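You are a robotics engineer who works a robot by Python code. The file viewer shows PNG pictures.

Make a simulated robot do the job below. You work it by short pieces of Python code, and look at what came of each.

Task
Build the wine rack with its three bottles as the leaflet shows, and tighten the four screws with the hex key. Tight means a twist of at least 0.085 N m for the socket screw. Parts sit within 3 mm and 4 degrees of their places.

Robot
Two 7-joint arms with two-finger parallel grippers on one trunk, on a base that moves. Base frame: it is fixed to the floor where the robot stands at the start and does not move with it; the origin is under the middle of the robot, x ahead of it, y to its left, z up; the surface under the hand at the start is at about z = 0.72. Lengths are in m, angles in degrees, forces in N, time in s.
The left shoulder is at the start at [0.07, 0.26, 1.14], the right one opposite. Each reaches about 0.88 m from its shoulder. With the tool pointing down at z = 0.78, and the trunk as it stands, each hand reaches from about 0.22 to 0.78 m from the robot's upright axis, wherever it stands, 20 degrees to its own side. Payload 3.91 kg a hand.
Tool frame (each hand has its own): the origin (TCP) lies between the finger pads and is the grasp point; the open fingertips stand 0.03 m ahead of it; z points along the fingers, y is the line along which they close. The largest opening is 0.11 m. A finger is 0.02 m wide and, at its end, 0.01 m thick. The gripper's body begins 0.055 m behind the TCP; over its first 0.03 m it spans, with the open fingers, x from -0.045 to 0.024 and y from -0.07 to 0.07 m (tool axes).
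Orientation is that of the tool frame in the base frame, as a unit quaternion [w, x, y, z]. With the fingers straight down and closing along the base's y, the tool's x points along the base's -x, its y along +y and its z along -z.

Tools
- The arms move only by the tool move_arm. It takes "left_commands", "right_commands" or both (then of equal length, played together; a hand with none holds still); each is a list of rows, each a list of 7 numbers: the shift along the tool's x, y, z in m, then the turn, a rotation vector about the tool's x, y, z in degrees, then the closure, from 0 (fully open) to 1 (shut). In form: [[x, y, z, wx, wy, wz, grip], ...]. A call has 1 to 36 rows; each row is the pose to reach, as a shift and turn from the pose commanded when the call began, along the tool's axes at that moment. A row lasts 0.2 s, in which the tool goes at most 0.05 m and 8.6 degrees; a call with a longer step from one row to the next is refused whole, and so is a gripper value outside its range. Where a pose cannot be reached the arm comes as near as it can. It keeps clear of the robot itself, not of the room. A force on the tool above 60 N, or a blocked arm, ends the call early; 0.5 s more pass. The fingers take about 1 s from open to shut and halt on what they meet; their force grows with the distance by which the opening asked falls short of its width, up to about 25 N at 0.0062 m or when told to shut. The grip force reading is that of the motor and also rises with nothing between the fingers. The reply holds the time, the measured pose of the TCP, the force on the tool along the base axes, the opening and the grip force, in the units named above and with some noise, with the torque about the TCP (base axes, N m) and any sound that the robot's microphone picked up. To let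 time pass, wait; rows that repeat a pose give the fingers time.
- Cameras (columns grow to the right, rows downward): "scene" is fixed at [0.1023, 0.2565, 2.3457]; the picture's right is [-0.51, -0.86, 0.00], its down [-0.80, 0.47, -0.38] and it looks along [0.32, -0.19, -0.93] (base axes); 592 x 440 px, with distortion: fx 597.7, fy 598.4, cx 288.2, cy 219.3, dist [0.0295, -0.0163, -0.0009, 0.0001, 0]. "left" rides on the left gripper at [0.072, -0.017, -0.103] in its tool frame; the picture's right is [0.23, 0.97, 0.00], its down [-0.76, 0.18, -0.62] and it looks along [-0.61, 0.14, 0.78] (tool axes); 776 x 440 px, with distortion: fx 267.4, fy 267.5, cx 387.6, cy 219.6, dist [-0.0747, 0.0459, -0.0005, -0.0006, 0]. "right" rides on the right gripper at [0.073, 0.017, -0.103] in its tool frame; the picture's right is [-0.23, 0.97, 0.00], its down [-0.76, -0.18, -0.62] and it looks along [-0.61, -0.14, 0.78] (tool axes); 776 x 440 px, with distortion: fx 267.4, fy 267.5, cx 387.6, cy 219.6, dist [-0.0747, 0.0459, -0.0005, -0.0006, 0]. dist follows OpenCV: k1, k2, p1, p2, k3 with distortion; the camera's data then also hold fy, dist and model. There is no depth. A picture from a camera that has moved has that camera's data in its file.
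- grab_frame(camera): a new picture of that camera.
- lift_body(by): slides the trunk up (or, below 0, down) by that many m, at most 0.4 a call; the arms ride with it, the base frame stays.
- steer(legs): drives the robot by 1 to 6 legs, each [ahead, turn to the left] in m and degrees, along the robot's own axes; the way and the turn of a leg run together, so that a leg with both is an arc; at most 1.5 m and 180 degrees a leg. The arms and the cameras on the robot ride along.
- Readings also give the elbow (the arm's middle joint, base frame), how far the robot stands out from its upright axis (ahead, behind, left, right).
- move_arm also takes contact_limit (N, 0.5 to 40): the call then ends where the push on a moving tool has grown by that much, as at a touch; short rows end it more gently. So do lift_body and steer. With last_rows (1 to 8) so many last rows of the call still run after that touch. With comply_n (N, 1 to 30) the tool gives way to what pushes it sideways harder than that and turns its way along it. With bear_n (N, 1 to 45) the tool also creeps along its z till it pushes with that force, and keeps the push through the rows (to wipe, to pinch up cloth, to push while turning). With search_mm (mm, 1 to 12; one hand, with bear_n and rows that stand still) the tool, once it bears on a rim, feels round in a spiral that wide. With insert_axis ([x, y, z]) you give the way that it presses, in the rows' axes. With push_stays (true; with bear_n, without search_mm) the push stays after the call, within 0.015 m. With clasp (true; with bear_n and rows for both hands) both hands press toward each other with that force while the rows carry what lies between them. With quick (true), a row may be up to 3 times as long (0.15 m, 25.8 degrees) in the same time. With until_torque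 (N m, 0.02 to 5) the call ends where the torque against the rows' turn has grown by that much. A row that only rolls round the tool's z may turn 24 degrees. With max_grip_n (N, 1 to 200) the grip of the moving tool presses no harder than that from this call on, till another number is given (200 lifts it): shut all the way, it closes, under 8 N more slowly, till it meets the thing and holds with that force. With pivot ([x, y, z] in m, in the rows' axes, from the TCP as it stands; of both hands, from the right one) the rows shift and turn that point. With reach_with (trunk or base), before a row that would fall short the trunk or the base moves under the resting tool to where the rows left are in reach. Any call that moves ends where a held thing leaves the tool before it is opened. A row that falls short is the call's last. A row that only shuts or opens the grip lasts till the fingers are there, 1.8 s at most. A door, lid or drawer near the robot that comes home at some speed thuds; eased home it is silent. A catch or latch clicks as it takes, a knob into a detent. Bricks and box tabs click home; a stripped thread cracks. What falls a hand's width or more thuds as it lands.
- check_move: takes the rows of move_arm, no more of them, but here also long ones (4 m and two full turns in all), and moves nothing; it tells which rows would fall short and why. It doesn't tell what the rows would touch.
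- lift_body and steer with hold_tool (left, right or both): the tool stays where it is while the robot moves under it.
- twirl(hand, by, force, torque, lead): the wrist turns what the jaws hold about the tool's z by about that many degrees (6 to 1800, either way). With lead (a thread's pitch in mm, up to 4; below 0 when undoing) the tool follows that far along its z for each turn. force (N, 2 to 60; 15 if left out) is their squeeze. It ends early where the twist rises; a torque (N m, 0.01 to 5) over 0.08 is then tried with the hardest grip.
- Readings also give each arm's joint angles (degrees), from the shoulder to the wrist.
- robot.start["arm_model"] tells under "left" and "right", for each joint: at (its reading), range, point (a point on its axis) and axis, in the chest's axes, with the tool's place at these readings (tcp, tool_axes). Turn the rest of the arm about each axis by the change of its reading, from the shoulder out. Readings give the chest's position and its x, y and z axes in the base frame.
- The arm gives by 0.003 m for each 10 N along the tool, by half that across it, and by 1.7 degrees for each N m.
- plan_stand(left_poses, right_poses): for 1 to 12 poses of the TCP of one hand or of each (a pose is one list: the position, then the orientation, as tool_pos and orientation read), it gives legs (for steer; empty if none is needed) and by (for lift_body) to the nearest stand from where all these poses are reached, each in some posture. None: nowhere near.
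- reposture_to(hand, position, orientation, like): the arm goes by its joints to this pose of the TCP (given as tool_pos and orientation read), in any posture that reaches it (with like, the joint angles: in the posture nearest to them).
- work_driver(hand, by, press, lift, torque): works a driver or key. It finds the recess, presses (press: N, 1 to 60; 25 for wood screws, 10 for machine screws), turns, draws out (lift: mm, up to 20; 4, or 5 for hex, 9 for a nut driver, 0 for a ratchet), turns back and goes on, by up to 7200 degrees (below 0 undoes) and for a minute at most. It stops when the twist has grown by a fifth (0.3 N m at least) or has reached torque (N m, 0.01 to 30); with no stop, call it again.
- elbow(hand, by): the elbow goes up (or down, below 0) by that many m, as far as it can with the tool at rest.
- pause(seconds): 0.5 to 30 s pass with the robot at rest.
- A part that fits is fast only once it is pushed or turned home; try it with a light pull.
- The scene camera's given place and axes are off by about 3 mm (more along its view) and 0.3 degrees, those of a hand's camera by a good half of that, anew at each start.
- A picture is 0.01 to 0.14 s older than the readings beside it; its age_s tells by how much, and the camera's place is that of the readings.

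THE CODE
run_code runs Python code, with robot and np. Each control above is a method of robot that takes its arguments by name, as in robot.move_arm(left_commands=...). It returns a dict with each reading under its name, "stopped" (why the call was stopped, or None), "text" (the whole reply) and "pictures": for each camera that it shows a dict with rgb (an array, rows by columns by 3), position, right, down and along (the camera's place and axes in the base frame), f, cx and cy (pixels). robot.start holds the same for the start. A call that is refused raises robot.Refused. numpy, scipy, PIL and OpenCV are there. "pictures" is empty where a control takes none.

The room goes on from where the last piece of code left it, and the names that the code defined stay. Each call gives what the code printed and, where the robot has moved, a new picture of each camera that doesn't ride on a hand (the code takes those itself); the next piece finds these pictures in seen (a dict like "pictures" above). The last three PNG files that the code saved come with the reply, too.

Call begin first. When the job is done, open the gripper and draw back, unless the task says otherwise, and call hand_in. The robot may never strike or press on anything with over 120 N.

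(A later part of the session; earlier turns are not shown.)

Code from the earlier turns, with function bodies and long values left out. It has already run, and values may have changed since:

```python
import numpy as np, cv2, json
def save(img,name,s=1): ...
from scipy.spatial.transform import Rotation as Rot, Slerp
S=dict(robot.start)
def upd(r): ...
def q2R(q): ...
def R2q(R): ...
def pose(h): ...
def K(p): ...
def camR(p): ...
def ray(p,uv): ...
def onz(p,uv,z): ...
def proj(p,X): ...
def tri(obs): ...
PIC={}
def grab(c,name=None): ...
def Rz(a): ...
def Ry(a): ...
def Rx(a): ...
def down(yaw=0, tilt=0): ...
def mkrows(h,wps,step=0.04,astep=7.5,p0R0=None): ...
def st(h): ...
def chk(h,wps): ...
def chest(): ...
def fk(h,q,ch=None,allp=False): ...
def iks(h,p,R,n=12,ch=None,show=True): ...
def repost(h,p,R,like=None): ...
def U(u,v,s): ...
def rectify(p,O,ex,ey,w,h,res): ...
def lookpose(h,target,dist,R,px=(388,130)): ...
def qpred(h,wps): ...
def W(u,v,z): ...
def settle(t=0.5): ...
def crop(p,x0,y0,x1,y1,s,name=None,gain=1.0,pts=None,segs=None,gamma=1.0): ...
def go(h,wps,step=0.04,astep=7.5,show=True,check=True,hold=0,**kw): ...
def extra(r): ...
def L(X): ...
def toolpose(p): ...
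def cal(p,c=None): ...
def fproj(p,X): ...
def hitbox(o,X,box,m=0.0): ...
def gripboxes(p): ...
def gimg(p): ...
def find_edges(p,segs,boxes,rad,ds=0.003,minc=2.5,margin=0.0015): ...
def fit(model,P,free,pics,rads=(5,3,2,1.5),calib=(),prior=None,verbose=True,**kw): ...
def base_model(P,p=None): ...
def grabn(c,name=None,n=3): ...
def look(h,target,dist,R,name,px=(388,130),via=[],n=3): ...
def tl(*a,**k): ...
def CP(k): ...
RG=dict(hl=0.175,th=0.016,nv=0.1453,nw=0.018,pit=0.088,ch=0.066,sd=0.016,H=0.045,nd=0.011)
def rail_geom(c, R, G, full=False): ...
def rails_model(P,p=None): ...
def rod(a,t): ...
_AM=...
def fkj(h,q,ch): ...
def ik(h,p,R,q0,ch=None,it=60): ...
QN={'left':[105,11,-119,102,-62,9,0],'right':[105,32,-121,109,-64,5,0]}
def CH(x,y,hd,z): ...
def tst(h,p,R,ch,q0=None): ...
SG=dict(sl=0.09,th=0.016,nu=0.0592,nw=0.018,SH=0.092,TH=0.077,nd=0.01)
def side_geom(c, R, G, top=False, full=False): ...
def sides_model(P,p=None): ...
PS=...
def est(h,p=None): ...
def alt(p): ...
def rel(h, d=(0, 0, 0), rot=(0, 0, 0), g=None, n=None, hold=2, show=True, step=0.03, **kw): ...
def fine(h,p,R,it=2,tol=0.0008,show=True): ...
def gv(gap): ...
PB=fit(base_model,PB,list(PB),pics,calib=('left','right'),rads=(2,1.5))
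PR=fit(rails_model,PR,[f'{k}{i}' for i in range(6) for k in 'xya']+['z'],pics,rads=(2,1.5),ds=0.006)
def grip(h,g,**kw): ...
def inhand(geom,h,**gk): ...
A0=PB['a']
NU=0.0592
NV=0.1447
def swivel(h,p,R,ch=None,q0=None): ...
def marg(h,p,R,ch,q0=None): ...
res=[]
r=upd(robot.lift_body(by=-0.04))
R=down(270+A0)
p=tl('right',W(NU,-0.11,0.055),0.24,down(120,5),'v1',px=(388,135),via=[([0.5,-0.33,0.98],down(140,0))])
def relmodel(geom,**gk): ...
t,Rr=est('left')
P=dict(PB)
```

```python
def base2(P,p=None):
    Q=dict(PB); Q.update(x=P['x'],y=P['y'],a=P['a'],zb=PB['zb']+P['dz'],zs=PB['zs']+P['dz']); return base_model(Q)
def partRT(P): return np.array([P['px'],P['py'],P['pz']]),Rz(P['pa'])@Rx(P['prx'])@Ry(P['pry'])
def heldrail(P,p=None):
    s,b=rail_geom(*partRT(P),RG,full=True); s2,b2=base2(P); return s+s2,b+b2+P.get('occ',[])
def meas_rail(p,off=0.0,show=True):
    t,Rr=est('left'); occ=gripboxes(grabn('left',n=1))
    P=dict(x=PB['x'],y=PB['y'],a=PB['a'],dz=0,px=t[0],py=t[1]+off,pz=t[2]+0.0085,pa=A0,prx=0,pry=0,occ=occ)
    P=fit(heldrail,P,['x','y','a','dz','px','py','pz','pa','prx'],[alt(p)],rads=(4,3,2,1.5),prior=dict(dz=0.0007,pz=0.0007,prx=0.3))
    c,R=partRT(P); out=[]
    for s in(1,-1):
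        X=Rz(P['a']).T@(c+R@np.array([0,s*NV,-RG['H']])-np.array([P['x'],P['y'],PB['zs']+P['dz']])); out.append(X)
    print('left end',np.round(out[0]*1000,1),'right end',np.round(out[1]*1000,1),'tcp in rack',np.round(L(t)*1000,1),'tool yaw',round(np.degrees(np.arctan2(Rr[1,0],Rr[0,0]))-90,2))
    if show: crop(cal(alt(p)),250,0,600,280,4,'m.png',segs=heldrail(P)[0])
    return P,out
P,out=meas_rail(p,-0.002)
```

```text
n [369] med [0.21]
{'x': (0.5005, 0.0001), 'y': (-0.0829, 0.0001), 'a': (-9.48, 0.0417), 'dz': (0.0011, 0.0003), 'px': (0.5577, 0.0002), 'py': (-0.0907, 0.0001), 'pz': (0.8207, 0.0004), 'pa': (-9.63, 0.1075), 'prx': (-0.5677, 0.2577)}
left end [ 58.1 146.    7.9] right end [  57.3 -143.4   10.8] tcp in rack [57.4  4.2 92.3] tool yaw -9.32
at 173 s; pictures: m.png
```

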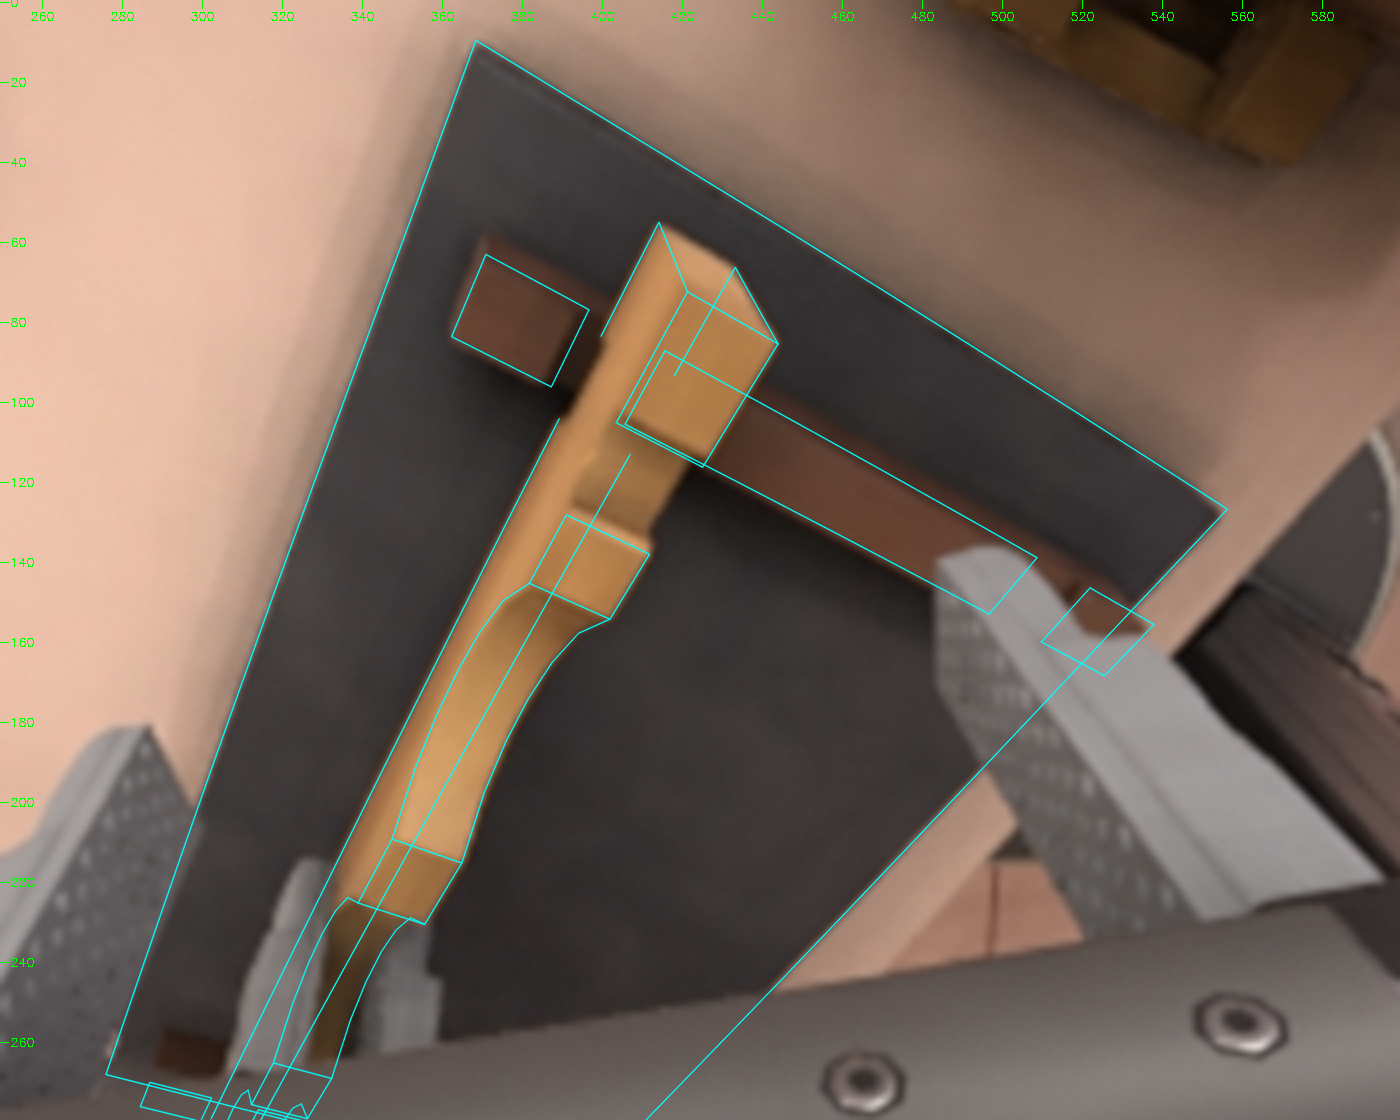

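```python
def Dv(u,v,z): return Rz(A0)@np.array([u,v,z])
rel('left',Dv(0.0016,-0.0013,-0.006),hold=3,show=False); p=grabn('right','v2'); P,out=meas_rail(p,-0.0025,show=False)
def lower(h,d,lim=5,n=None,**kw):
    z0=est(h)[0][2]; r=rel(h,(0,0,-d),n=n or max(2,int(d/0.002)),hold=1,contact_limit=lim,show=False,**kw); settle()
    t,R=est(h); print('lowered',round((z0-t[2])*1000,1),'tcp',np.round(L(t)*1000,1),'F(rack)',np.round(Rz(A0).T@np.array(S[h+'_mean force']),1),'T',np.round(Rz(A0).T@np.array(S[h+'_ft_torque']),2),r['stopped']); return r
if max(abs(out[1][0]-NU),abs(out[1][1]+NV))<0.0012:
    lower('left',0.03)
    p=grabn('right','v3'); P,out=meas_rail(p,-0.0025)
```

```text
n [369] med [0.2]
{'x': (0.5004, 0.0001), 'y': (-0.0828, 0.0001), 'a': (-9.47, 0.0403), 'dz': (0.0011, 0.0003), 'px': (0.5597, 0.0002), 'py': (-0.0925, 0.0001), 'pz': (0.8149, 0.0003), 'pa': (-9.67, 0.1026), 'prx': (-0.5575, 0.2466)}
left end [ 60.6 144.5   2.1] right end [  59.5 -144.9    4.9] tcp in rack [60.5  2.5 86.9] tool yaw -9.28
left p [ 0.5593 -0.0888  0.7964] z [ 0.0028 -0.0002 -1.    ] x [0.1622 0.9868 0.0002] F [-0.2, 1.0, -1.7] T [-0.02, 0.01, 0.07] gap 0.0154 gf 25.3 q [89.5, -7.2, -117.6, 63.4, -64.8, 11.4, 73.4] stop: stopped in row 8 (left hand): the force on the tool changed by as much as was asked; the commanded pose now lies on the row's line, as far along as the tool got
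   >> stopped in row 8 (left hand) : the force on the tool changed by as much as was asked; the commanded pose now lies on the row's line, as far along as the tool got
lowered 10.4 tcp [60.4  1.9 76.5] F(rack) [-0.4 -0.3 -1.3] T [-0.   -0.03  0.  ] stopped in row 8 (left hand): the force on the tool changed by as much as was asked; the commanded pose now lies on the row's line, as far along as the tool got
n [378] med [0.2]
{'x': (0.5011, 0.0001), 'y': (-0.0826, 0.0001), 'a': (-9.47, 0.0426), 'dz': (0.0012, 0.0003), 'px': (0.5612, 0.0002), 'py': (-0.0925, 0.0002), 'pz': (0.805, 0.0003), 'pa': (-9.38, 0.1042), 'prx': (-0.8318, 0.2531)}
left end [ 60.6 144.2  -8.6] right end [  61.1 -145.2   -4.4] tcp in rack [60.4  1.9 76.5] tool yaw -9.21
at 177 s; pictures: scene, m.png
```

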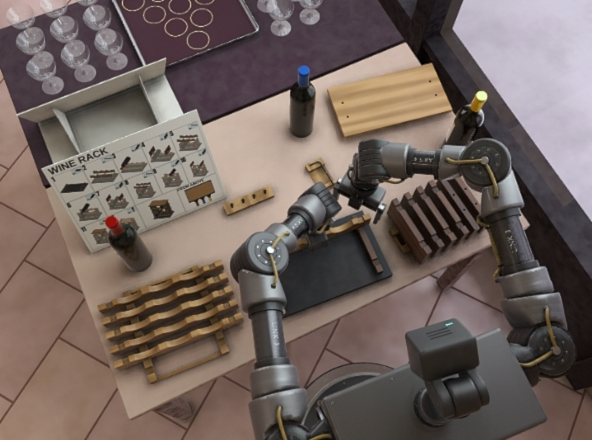

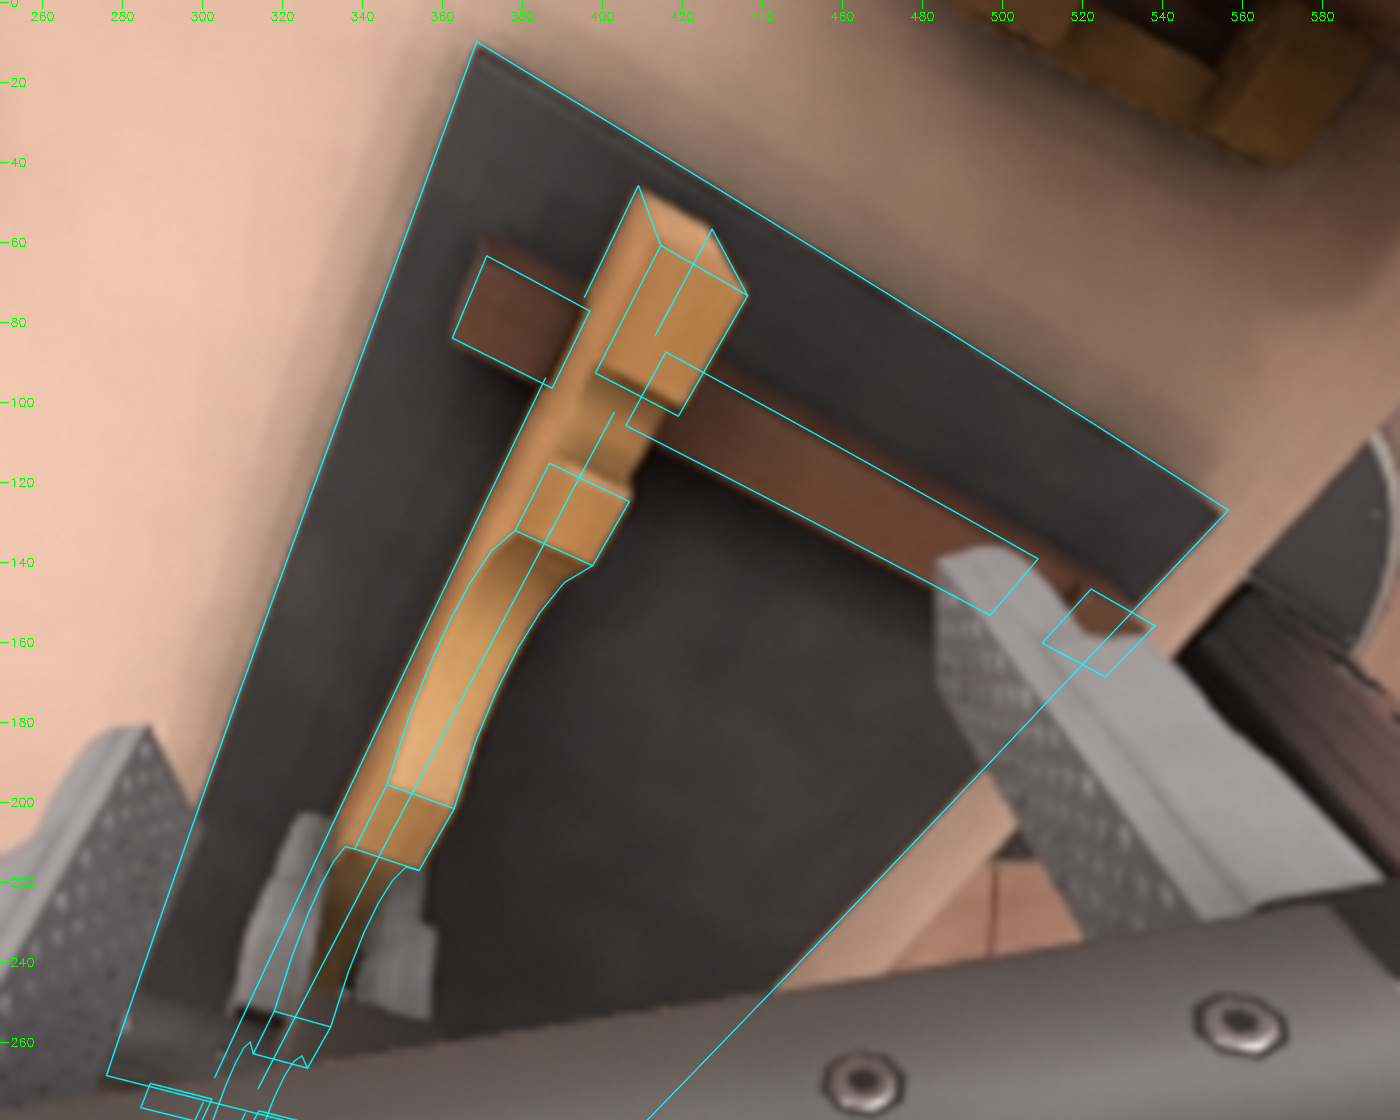

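```python
def extra(r):
    for k,v in r.items():
        if k not in robot.start and k!='pictures' and k!='taken' and 'allow a turn' not in k and 'mean force' not in k and not k.startswith('stopped'): print('   >>',k,':',v)
def st(h):
    p,R=pose(h)
    print(h,'p',p,'z',np.round(R[:,2],3),'x',np.round(R[:,0],3),'F',S[h+'_contact_force'],'T',S[h+'_ft_torque'],'gap',S[h+'_finger_gap'],'gf',S[h+'_gripper_force'],'q',np.round(S[h+'_joint angles']).astype(int),('STOP: '+S['stopped'][:130]) if S['stopped'] else '')
def lower(h,d,lim=5,n=None,**kw):
    z0=est(h)[0][2]; r=rel(h,(0,0,-d),n=n or max(2,int(d/0.002)),hold=1,contact_limit=lim,show=False,**kw); settle()
    t,R=est(h); print('lowered',round((z0-t[2])*1000,1),'tcp',np.round(L(t)*1000,1),'F(rack)',np.round(Rz(A0).T@np.array(S[h+'_mean force']),1),'T',np.round(Rz(A0).T@np.array(S[h+'_ft_torque']),2)); return r
rel('left',Dv(-0.0014,0.0,0),hold=3,show=False); p=grabn('right','v2'); P,out=meas_rail(p,-0.0025,show=False)
lower('left',0.02,lim=7)
p=grabn('right','v3'); P,out=meas_rail(p,-0.0025)
```

```text
n [362] med [0.21]
{'x': (0.4997, 0.0001), 'y': (-0.0823, 0.0001), 'a': (-9.43, 0.0404), 'dz': (0.0013, 0.0003), 'px': (0.559, 0.0002), 'py': (-0.0916, 0.0002), 'pz': (0.8046, 0.0004), 'pa': (-9.3, 0.1239), 'prx': (-1.1303, 0.2853)}
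left end [ 59.7 144.4  -9.9] right end [  60.3 -145.    -4.2] tcp in rack [60.1  2.9 75.9] tool yaw -9.25
left p [ 0.5587 -0.0877  0.7948] z [ 0.002  0.001 -1.   ] x [0.163 0.987 0.002] F [1.2, 1.5, -0.3] T [0.02, -0.01, 0.0] gap 0.0154 gf 24.9 q [  89   -7 -118   64  -65   11   73] STOP: stopped in row 3 (left hand): the force on the tool changed by as much as was asked; the commanded pose now lies on the row's line
lowered 0.7 tcp [59.7  3.2 75.2] F(rack) [ 1.1  1.8 -2.2] T [ 0.01 -0.09  0.  ]
n [364] med [0.21]
{'x': (0.4996, 0.0001), 'y': (-0.0823, 0.0001), 'a': (-9.44, 0.041), 'dz': (0.0013, 0.0003), 'px': (0.559, 0.0002), 'py': (-0.0915, 0.0002), 'pz': (0.8039, 0.0003), 'pa': (-9.35, 0.1127), 'prx': (-0.9054, 0.2614)}
left end [ 59.9 144.7  -9.9] right end [  60.3 -144.6   -5.3] tcp in rack [59.7  3.2 75.2] tool yaw -9.22
at 179 s; pictures: scene, m.png
```

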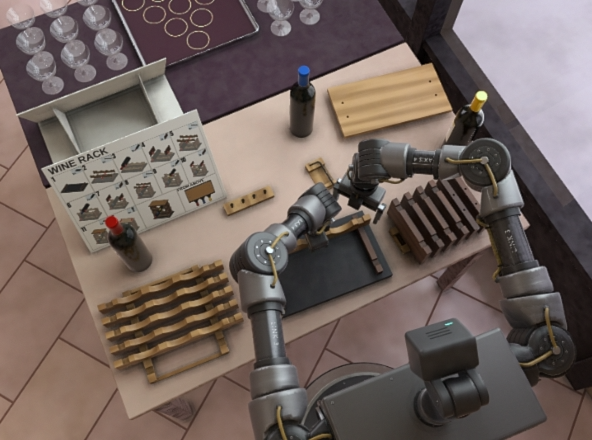

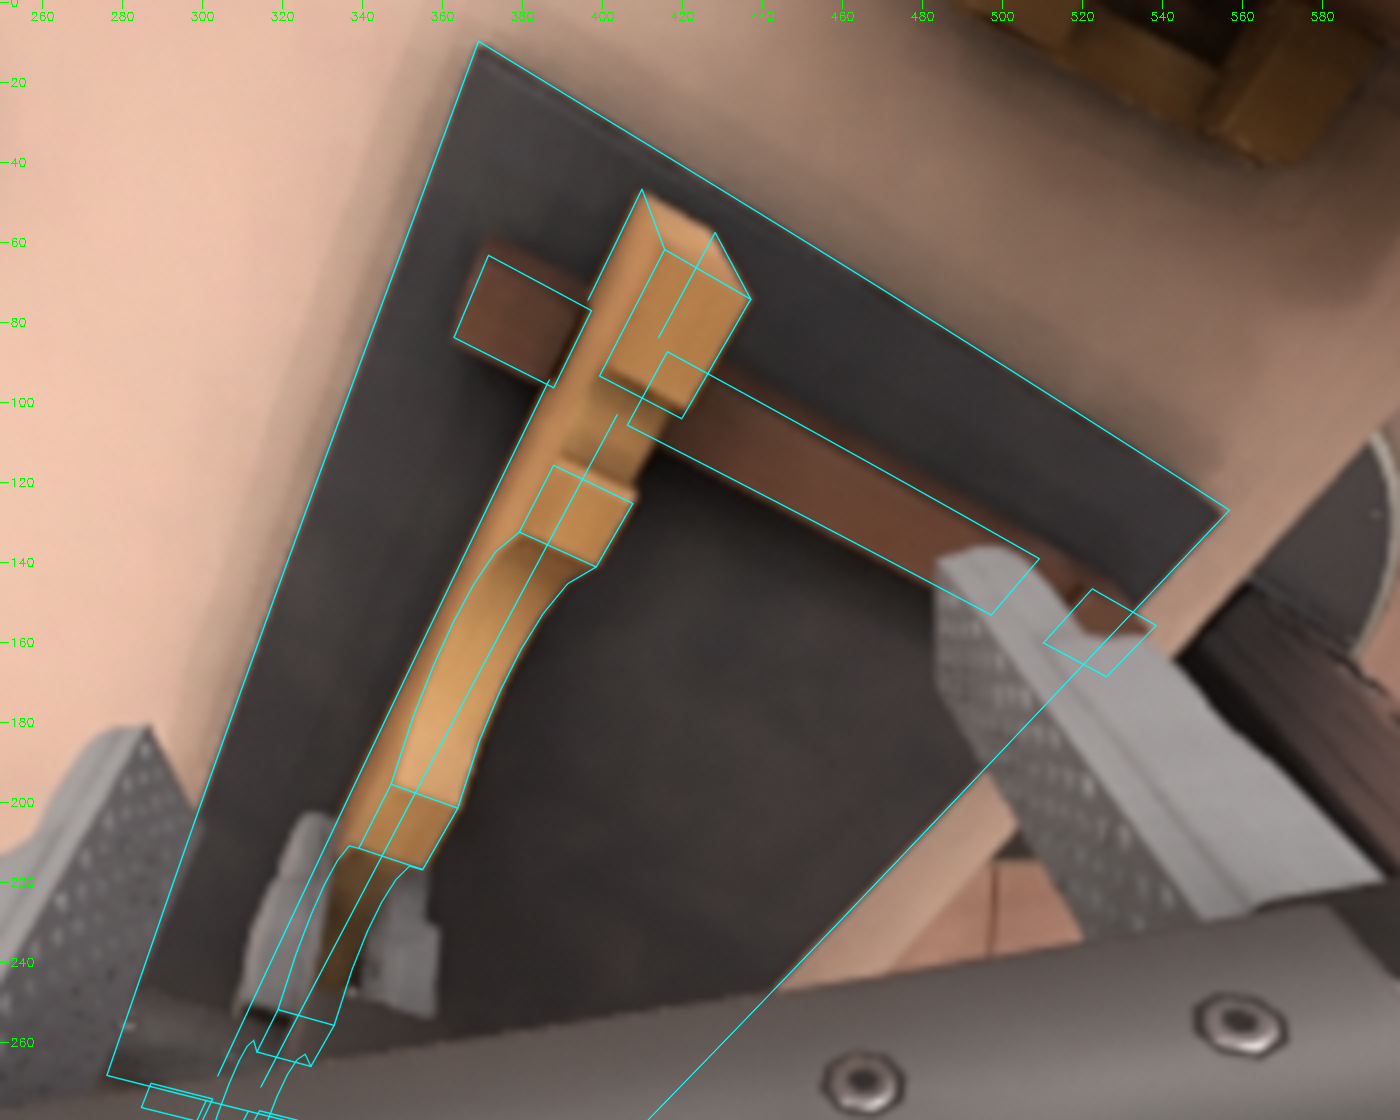

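```python
def vrect(p,O,ex,w,h,res,name=None,gamma=0.7):
    im=rectify(p,O,ex,np.array([0,0,-1.]),w,h,res); im=((im/255.)**gamma*255).astype(np.uint8)
    for i in range(0,int(h/0.005)+1):
        y=int(i*0.005/res); cv2.line(im,(0,y),(10,y),(0,255,0),1); cv2.putText(im,f'{(O[2]-i*0.005-0.72)*1000:.0f}',(12,y+4),0,0.4,(0,255,0),1)
    for i in range(0,int(w/0.005)+1):
        x=int(i*0.005/res); cv2.line(im,(x,0),(x,10 if i%2 else 16),(0,255,0),1)
    if name: save(im,name)
    return im
i1=vrect(cal(PIC['b2']),W(0.095,0.1365,0.055),Dv(-1,0,0),0.19,0.04,0.000125)
i2=vrect(cal(PIC['b1']),W(0.095,-0.1365,0.055),Dv(-1,0,0),0.19,0.04,0.000125)
Rr=Rz(PR['a0']); c=np.array([PR['x0'],PR['y0'],0.78])
i3=vrect(CP('ra2'),c+Rr@np.array([0.008,-0.18,0]),Rr[:,1],0.19,0.06,0.000125)
Rr=Rz(PS['a0']); c=np.array([PS['x0'],PS['y0'],0.83])
i4=vrect(CP('sa3'),c+Rr@np.array([0.095,0.008,0]),-Rr[:,0],0.19,0.11,0.000125)
save(np.vstack([i1,i2,i3]),'m.png'); save(i4,'m2.png')
```

```text
at 179 s; pictures: m.png, m2.png
```

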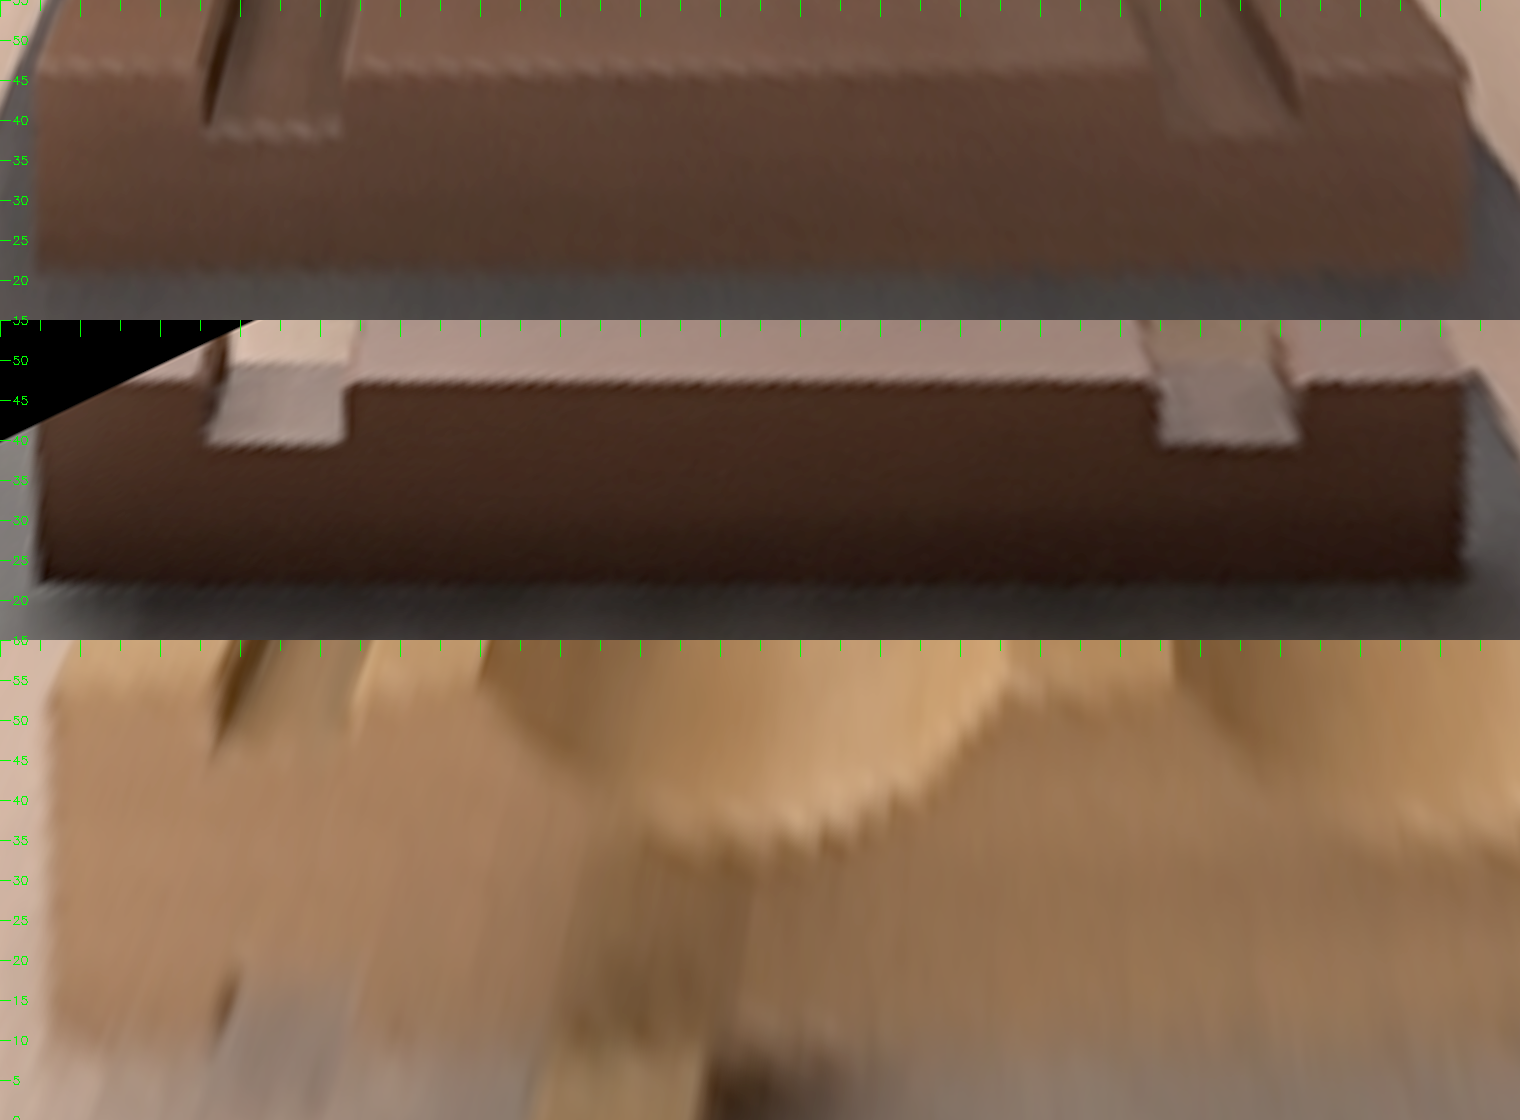

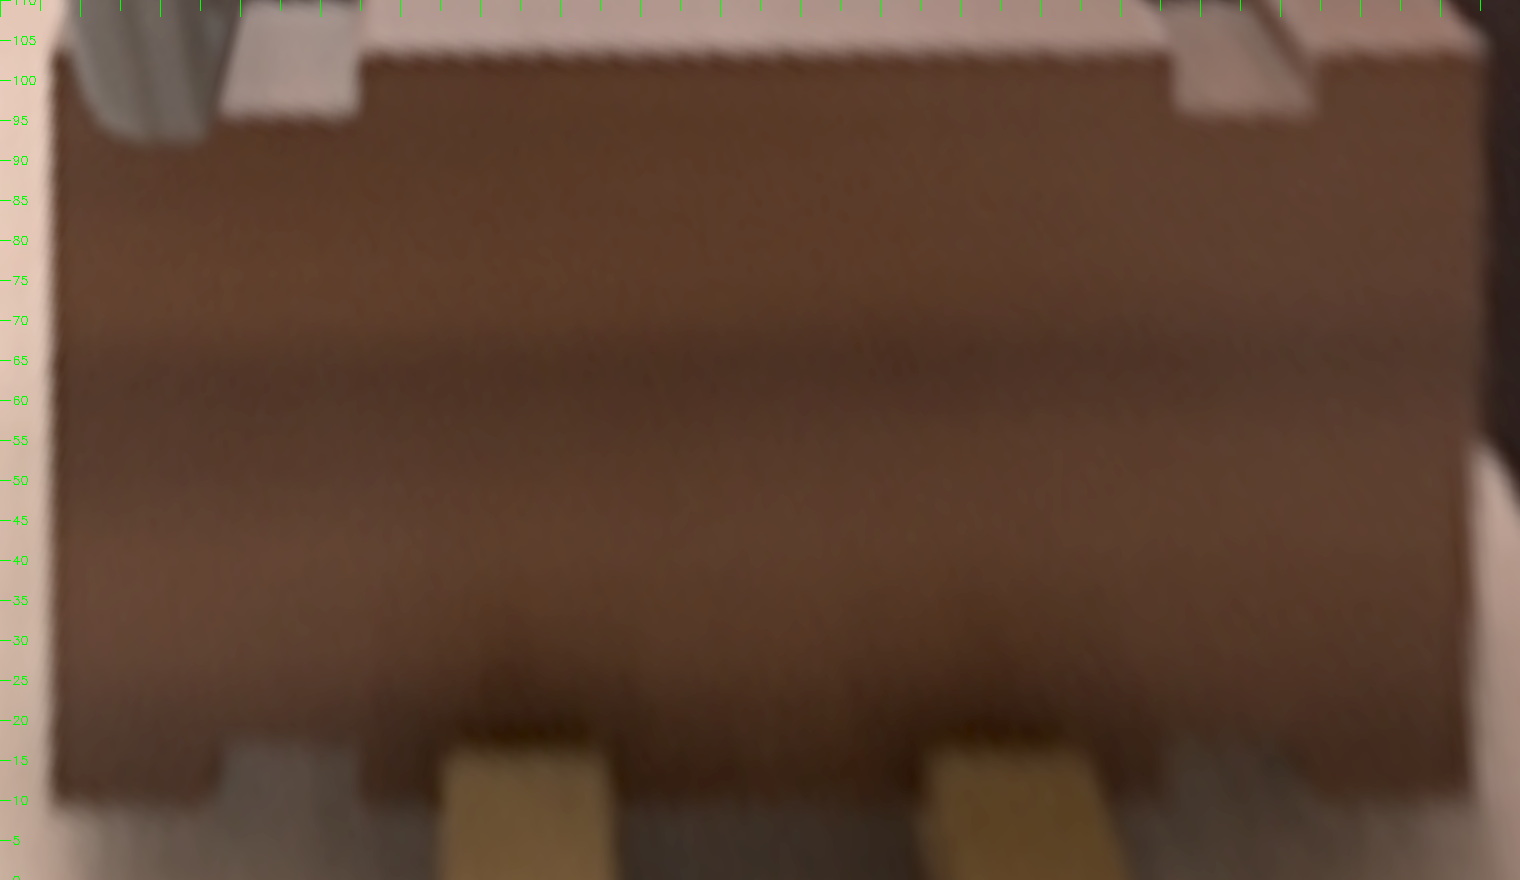

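```python
def ft(h,n=3):
    F=[];T=[]
    for i in range(n):
        settle(); F.append(S[h+'_mean force']); T.append(S[h+'_ft_torque'])
    F=Rz(A0).T@np.mean(F,0);T=Rz(A0).T@np.mean(T,0); t,R=est(h)
    print('tcp',np.round(L(t)*1000,1),'F',np.round(F,1),'T',np.round(T,2)); return F,T
for i in range(3):
    rel('left',(0,0,-0.0015),hold=2,show=False); F,T=ft('left',2)
    if F[2]>7: break
```

```text
tcp [59.7  3.1 75. ] F [0.3 2.8 0.1] T [-0.   -0.01  0.04]
tcp [59.4  3.  72.9] F [0.4 2.6 0.1] T [ 0.02 -0.02  0.02]
tcp [59.7  3.1 72.7] F [ 0.1  2.6 -0.1] T [0.01 0.01 0.01]
at 184 s; pictures: scene
```

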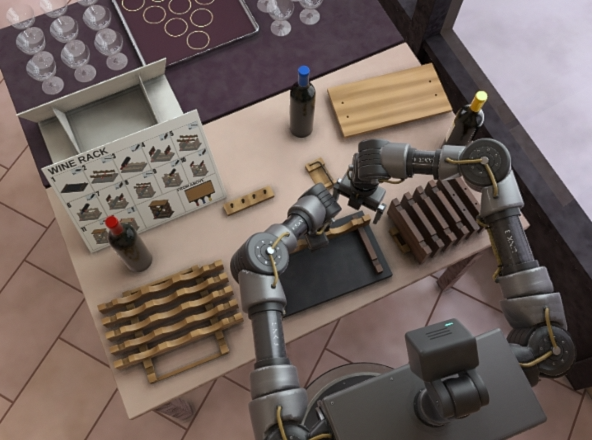

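```python
def seat(h,zt,fmax=6,step=0.002,nmax=8):
    # short plain steps down, giving way to side forces, until it bears
    F=np.zeros(3)
    for i in range(nmax):
        lat=np.clip(F[:2]*0.00012,-0.0006,0.0006)*(np.abs(F[:2])>1.2)
        rel(h,Dv(lat[0],lat[1],-step),hold=2,show=False); F,T=ft(h,1)
        if F[2]>fmax: break
    return F,T
F,T=seat('left',0.0663)
```

```text
tcp [59.7  3.1 69.6] F [ 0.6  2.8 -0.5] T [-0.    0.01 -0.03]
tcp [59.5  3.1 69.6] F [2.3 2.5 5.1] T [0.06 0.02 0.03]
tcp [59.5  3.1 69.6] F [2.1 2.4 6.6] T [ 0.06  0.02 -0.01]
at 188 s; pictures: scene
```

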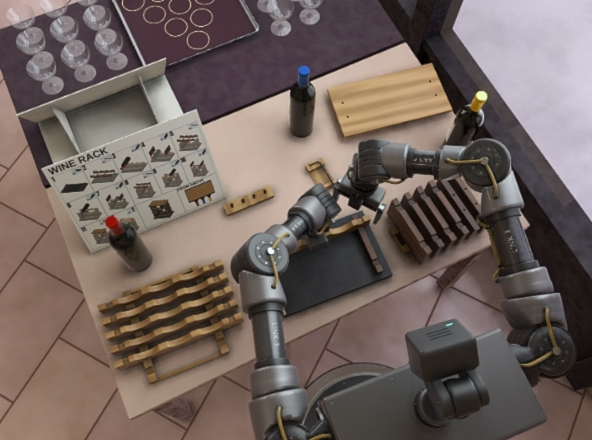

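```python
p=grabn('right','v3'); P,out=meas_rail(p,-0.0025,show=False)
rel('left',(0,0,-0.002),hold=2,show=False); F,T=ft('left',1)
rel('left',(0,0,0.003),hold=2,show=False); F,T=ft('left',1)
grip('left',gv(0.034))
p=grabn('right','v3'); P,out=meas_rail(p,-0.0025,show=False)
rel('left',(0,0,0.12),show=False)
go('left',[([0.52,0.25,0.93],down(260))],show=False)
p=tl('right',W(NU,-0.12,0.04),0.2,down(165,25),'v4',px=(388,150),via=[([0.6,-0.2,0.92],down(140,10))])
i1=vrect(cal(alt(p)),W(NU+0.008,-0.185,0.09),Dv(0,1,0),0.19,0.08,0.000125,'m.png')
crop(p,0,0,776,290,2,'m2.png');
```

```text
n [363] med [0.21]
{'x': (0.5002, 0.0001), 'y': (-0.0829, 0.0001), 'a': (-9.4, 0.0409), 'dz': (0.0011, 0.0003), 'px': (0.5597, 0.0002), 'py': (-0.0919, 0.0002), 'pz': (0.7979, 0.0005), 'pa': (-9.34, 0.1201), 'prx': (-0.9994, 0.318)}
left end [ 60.  144.8 -16.1] right end [  60.3 -144.6  -11.1] tcp in rack [59.5  3.1 69.6] tool yaw -9.31
tcp [59.6  3.1 69.6] F [ 1.3  1.6 11.2] T [ 0.06  0.07 -0.01]
tcp [59.7  3.3 69.3] F [-0.6  1.9  6.6] T [0.05 0.08 0.04]
left p [ 0.5581 -0.0875  0.7897] z [ 0.002  0.001 -1.   ] x [0.161 0.987 0.002] F [0.5, 0.4, -0.3] T [-0.01, -0.03, -0.01] gap 0.0339 gf 0.0 q [  89   -7 -118   63  -65   11   73] 
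n [398] med [0.19]
{'x': (0.4993, 0.0001), 'y': (-0.0828, 0.0001), 'a': (-9.4, 0.0416), 'dz': (0.0014, 0.0003), 'px': (0.5592, 0.0001), 'py': (-0.0917, 0.0001), 'pz': (0.7983, 0.0004), 'pa': (-9.45, 0.0836), 'prx': (-0.6602, 0.247)}
left end [ 60.6 145.1 -15.1] right end [  60.4 -144.2  -11.8] tcp in rack [60.1  3.2 69.4] tool yaw -9.27
v4 SKIP right hand would fall short: row 7, 8, 9 (row 7: joint 3 at its end (1 is at the shoulder); short by 0.024 m and 7.0 degrees; another posture of the arm reaches the last pose; with reach_with the robo
Traceback (most recent call last):
  File "code50", line 10, in <module>
    i1=vrect(cal(alt(p)),W(NU+0.008,-0.185,0.09),Dv(0,1,0),0.19,0.08,0.000125,'m.png')
                 ~~~^^^
  File "code36", line 17, in alt
    if 'tcp' not in p or p.get('alt'): return p
       ^^^^^^^^^^^^^^
TypeError: argument of type 'NoneType' is not iterable
at 196 s; pictures: scene
```

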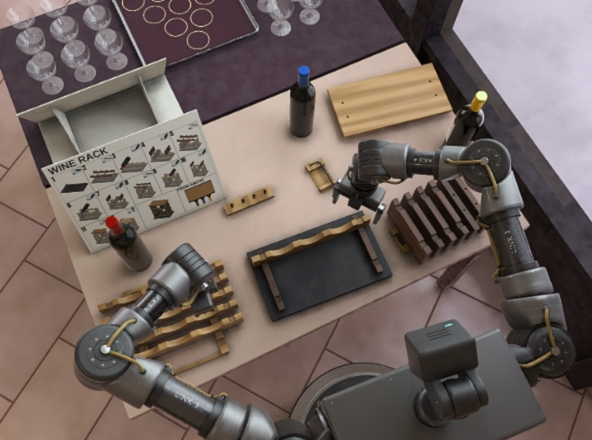

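```python
p=tl('right',W(NU,-0.05,0.04),0.25,down(165,10),'v4',px=(388,170),via=[([0.6,-0.2,0.93],down(140,5))])
i1=vrect(cal(alt(p)),W(NU+0.008,-0.185,0.09),Dv(0,1,0),0.37,0.08,0.00023,'m.png')
crop(p,0,0,776,290,2,'m2.png');
```

```text
v4 tcp [ 0.6071 -0.1663  0.8691] err [ 1.2 -0.4  0.4] [ 0.05 -0.06 -0.11] camdiff base [ 0.2 -1.7  0.2] rot [0.02 0.06 0.07]
at 199 s; pictures: scene, m.png, m2.png
```

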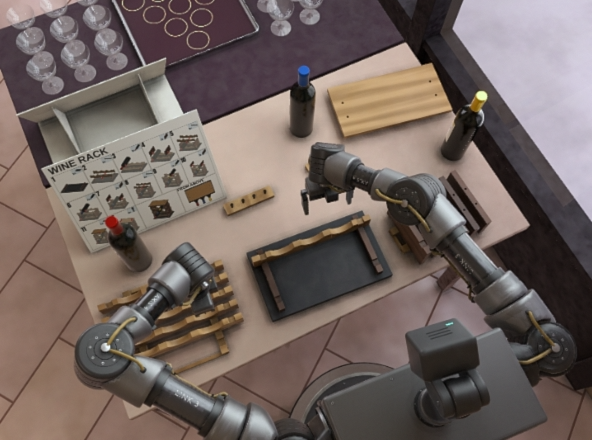

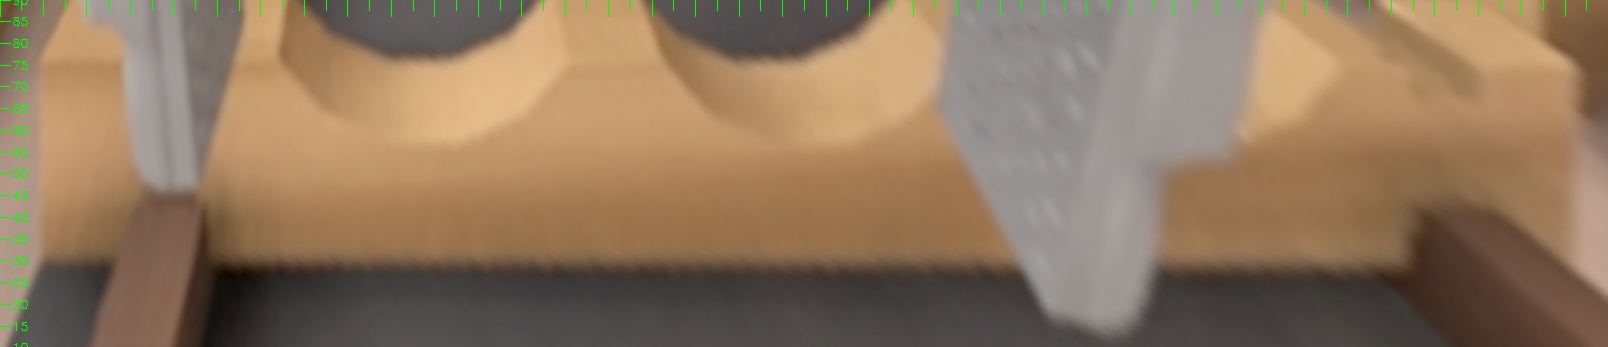

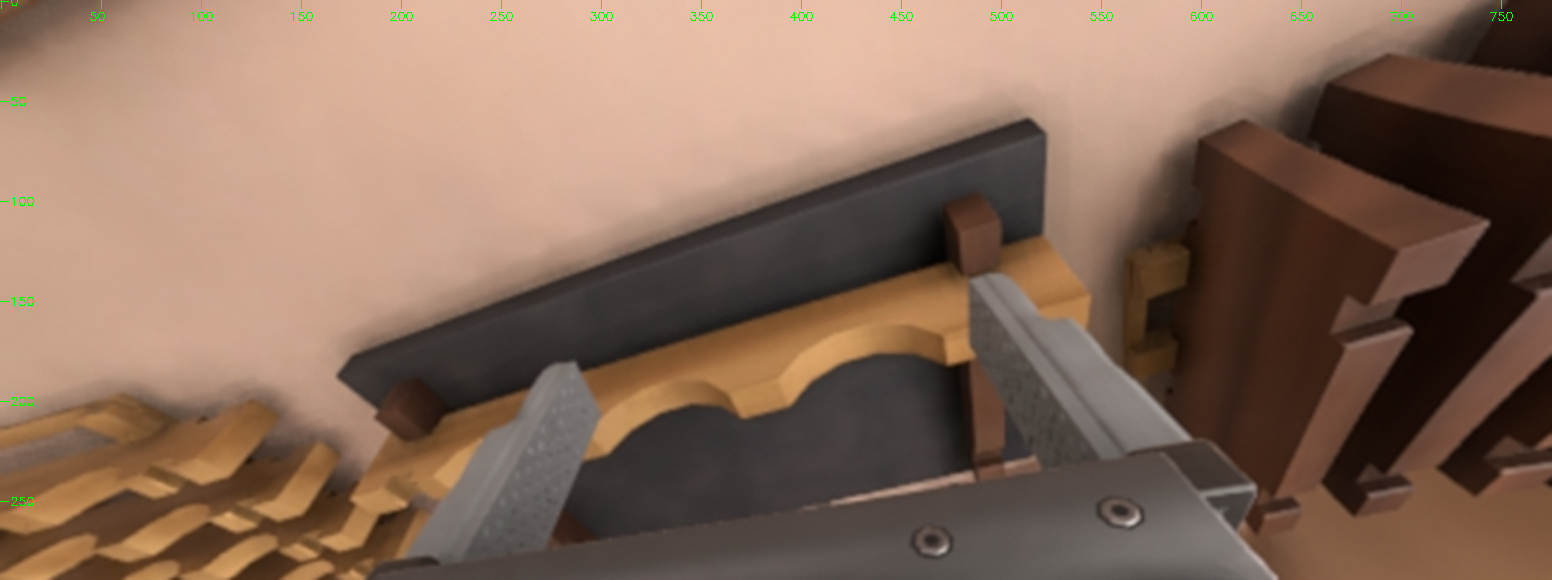

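```python
RG['H']=0.0455
def pick_rail(i):
    R=down(270+PR[f'a{i}']); c=np.array([PR[f'x{i}'],PR[f'y{i}'],0.87])
    go('left',[(c+[0,0,0.03],R,gv(0.028)),(c,R)],hold=2,show=False); settle()
    p=grabn('left','p1'); ids=PR['ids']
    def m(P,p): 
        Q=dict(PR); Q['z']=PR['z']+P['dz']
        for j in ids: Q[f'x{j}']=PR[f'x{j}']+P['dx']; Q[f'y{j}']=PR[f'y{j}']+P['dy']
        return rails_model(Q)
    Q=fit(m,dict(dx=0,dy=0,dz=0),['dx','dy','dz'],[alt(p)],rads=(4,3,2,1.5),ds=0.005)
    assert max(abs(Q['dx']),abs(Q['dy']))<0.004
    c=c+[Q['dx']/2,Q['dy']/2,0]; c[2]=0.80
    go('left',[(c,R)],hold=3,step=0.02,show=False); fine('left',c,R,it=1,tol=0.0012)
    r=rel('left',(0,0,0.765-est('left')[0][2]),contact_limit=5,show=False); assert r['stopped'] is None
    c[2]=0.765; t,_=est('left')
    if np.abs(t-c).max()>0.0012: rel('left',(c-t)*0.7,hold=3,show=False)
    grip('left',1.0); t,_=est('left'); off=Rz(PR[f'a{i}']).T@(np.array([c[0],c[1],PR['z']])-t); print('rail from tcp',off*1000)
    assert 0.013<S['left_finger_gap']<0.017
    r=rel('left',(0,0,0.015),n=3,contact_limit=8,show=False); assert r['stopped'] is None
    rel('left',(0,0,0.08),n=4,show=False); settle(); print('weight',S['left_mean force'])
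    PR['ids']=[j for j in ids if j!=i]
    return off
PR['ids']=[0,1,2,3,4]
go('right',[([0.55,-0.28,0.98],down(140,0))],show=False)
off=pick_rail(4)
R=down(270+A0)
go('left',[(W(-NU,0.2,0.17),R),(W(-NU,-off[1],0.15),R),(W(-NU,-off[1],0.098),R)],hold=3,step=0.03); fine('left',W(-NU,-off[1],0.095),R,it=1)
p=tl('right',W(-NU,-0.11,0.055),0.24,down(100,5),'v1',px=(388,135))
PLACED=[('rail',NU,0.0768)]
def placed_geom(P):
    c=np.array([P['x'],P['y'],0.72+P['dz']]); R=Rz(P['a']); segs=[];boxes=[]
    for k,a,z in PLACED:
        if k=='rail': s,b=rail_geom(c+R@np.array([a,0,z]),R,RG,full=True)
        elif k=='side': s,b=side_geom(c+R@np.array([0,a,z]),R,SG,full=True)
        elif k=='tside': s,b=side_geom(c+R@np.array([0,a,z]),R,SG,top=True,full=True)
        elif k=='bottle': s,b=[],[(c+R@np.array([0,a,z]),R,(-0.13,-0.04,-0.04),(0.1,0.04,0.04)),(c+R@np.array([0,a,z]),R,(-0.205,-0.02,-0.02),(0.1,0.02,0.02))]
        segs+=s;boxes+=b
    s,b=base2(P); return segs+s,boxes+b
def heldrail(P,p=None):
    s,b=rail_geom(*partRT(P),RG,full=True); s2,b2=placed_geom(P); return s+s2,b+b2+P.get('occ',[])
P,out=meas_rail(p,off[1])
```

```text
n [373] med [0.24]
{'dx': (0.0005, 0.0001), 'dy': (-0.0009, 0.0001), 'dz': (-0.0005, 0.0001)}
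fine left left over [-0.9 -0.9 -0.6] [ 0.04 -0.01  0.22]
left p [0.5001 0.351  0.7649] z [-0.002 -0.001 -1.   ] x [ 0.157  0.988 -0.002] F [0.7, 0.1, -0.4] T [0.0, -0.01, 0.04] gap 0.0158 gf 24.9 q [  89   58 -122  105  -58   -8   45] 
rail from tcp [0.0728 0.0642 8.74  ]
weight [-0.42, -0.33, -1.46]
left p [ 0.4438 -0.0718  0.8204] z [ 0.006 -0.    -1.   ] x [0.163 0.987 0.   ] F [-0.2, 0.3, -1.0] T [-0.01, 0.02, 0.0] gap 0.0158 gf 25.1 q [  94   -2 -114   97  -65    1   99] 
fine left left over [ 0.2  0.8 -0.4] [-0.22 -0.08  0.14]
v1 tcp [ 0.4227 -0.2023  0.8922] err [-1.1 -0.5 -2.5] [-0.07  0.31 -0.41] camdiff base [ 0.2 -0.1 -0.6] rot [ 0.1   0.02 -0.02]
n [540] med [0.27]
{'x': (0.5001, 0.0001), 'y': (-0.0819, 0.0), 'a': (-9.54, 0.0486), 'dz': (0.0004, 0.0001), 'px': (0.4409, 0.0002), 'py': (-0.0739, 0.0002), 'pz': (0.8257, 0.0006), 'pa': (-9.73, 0.0849), 'prx': (1.6424, 0.2993)}
left end [-59.2 144.   17.1] right end [ -60.2 -145.3    8.8] tcp in rack [-59.9  -1.1  94.4] tool yaw -9.55
at 219 s; pictures: scene, m.png
```

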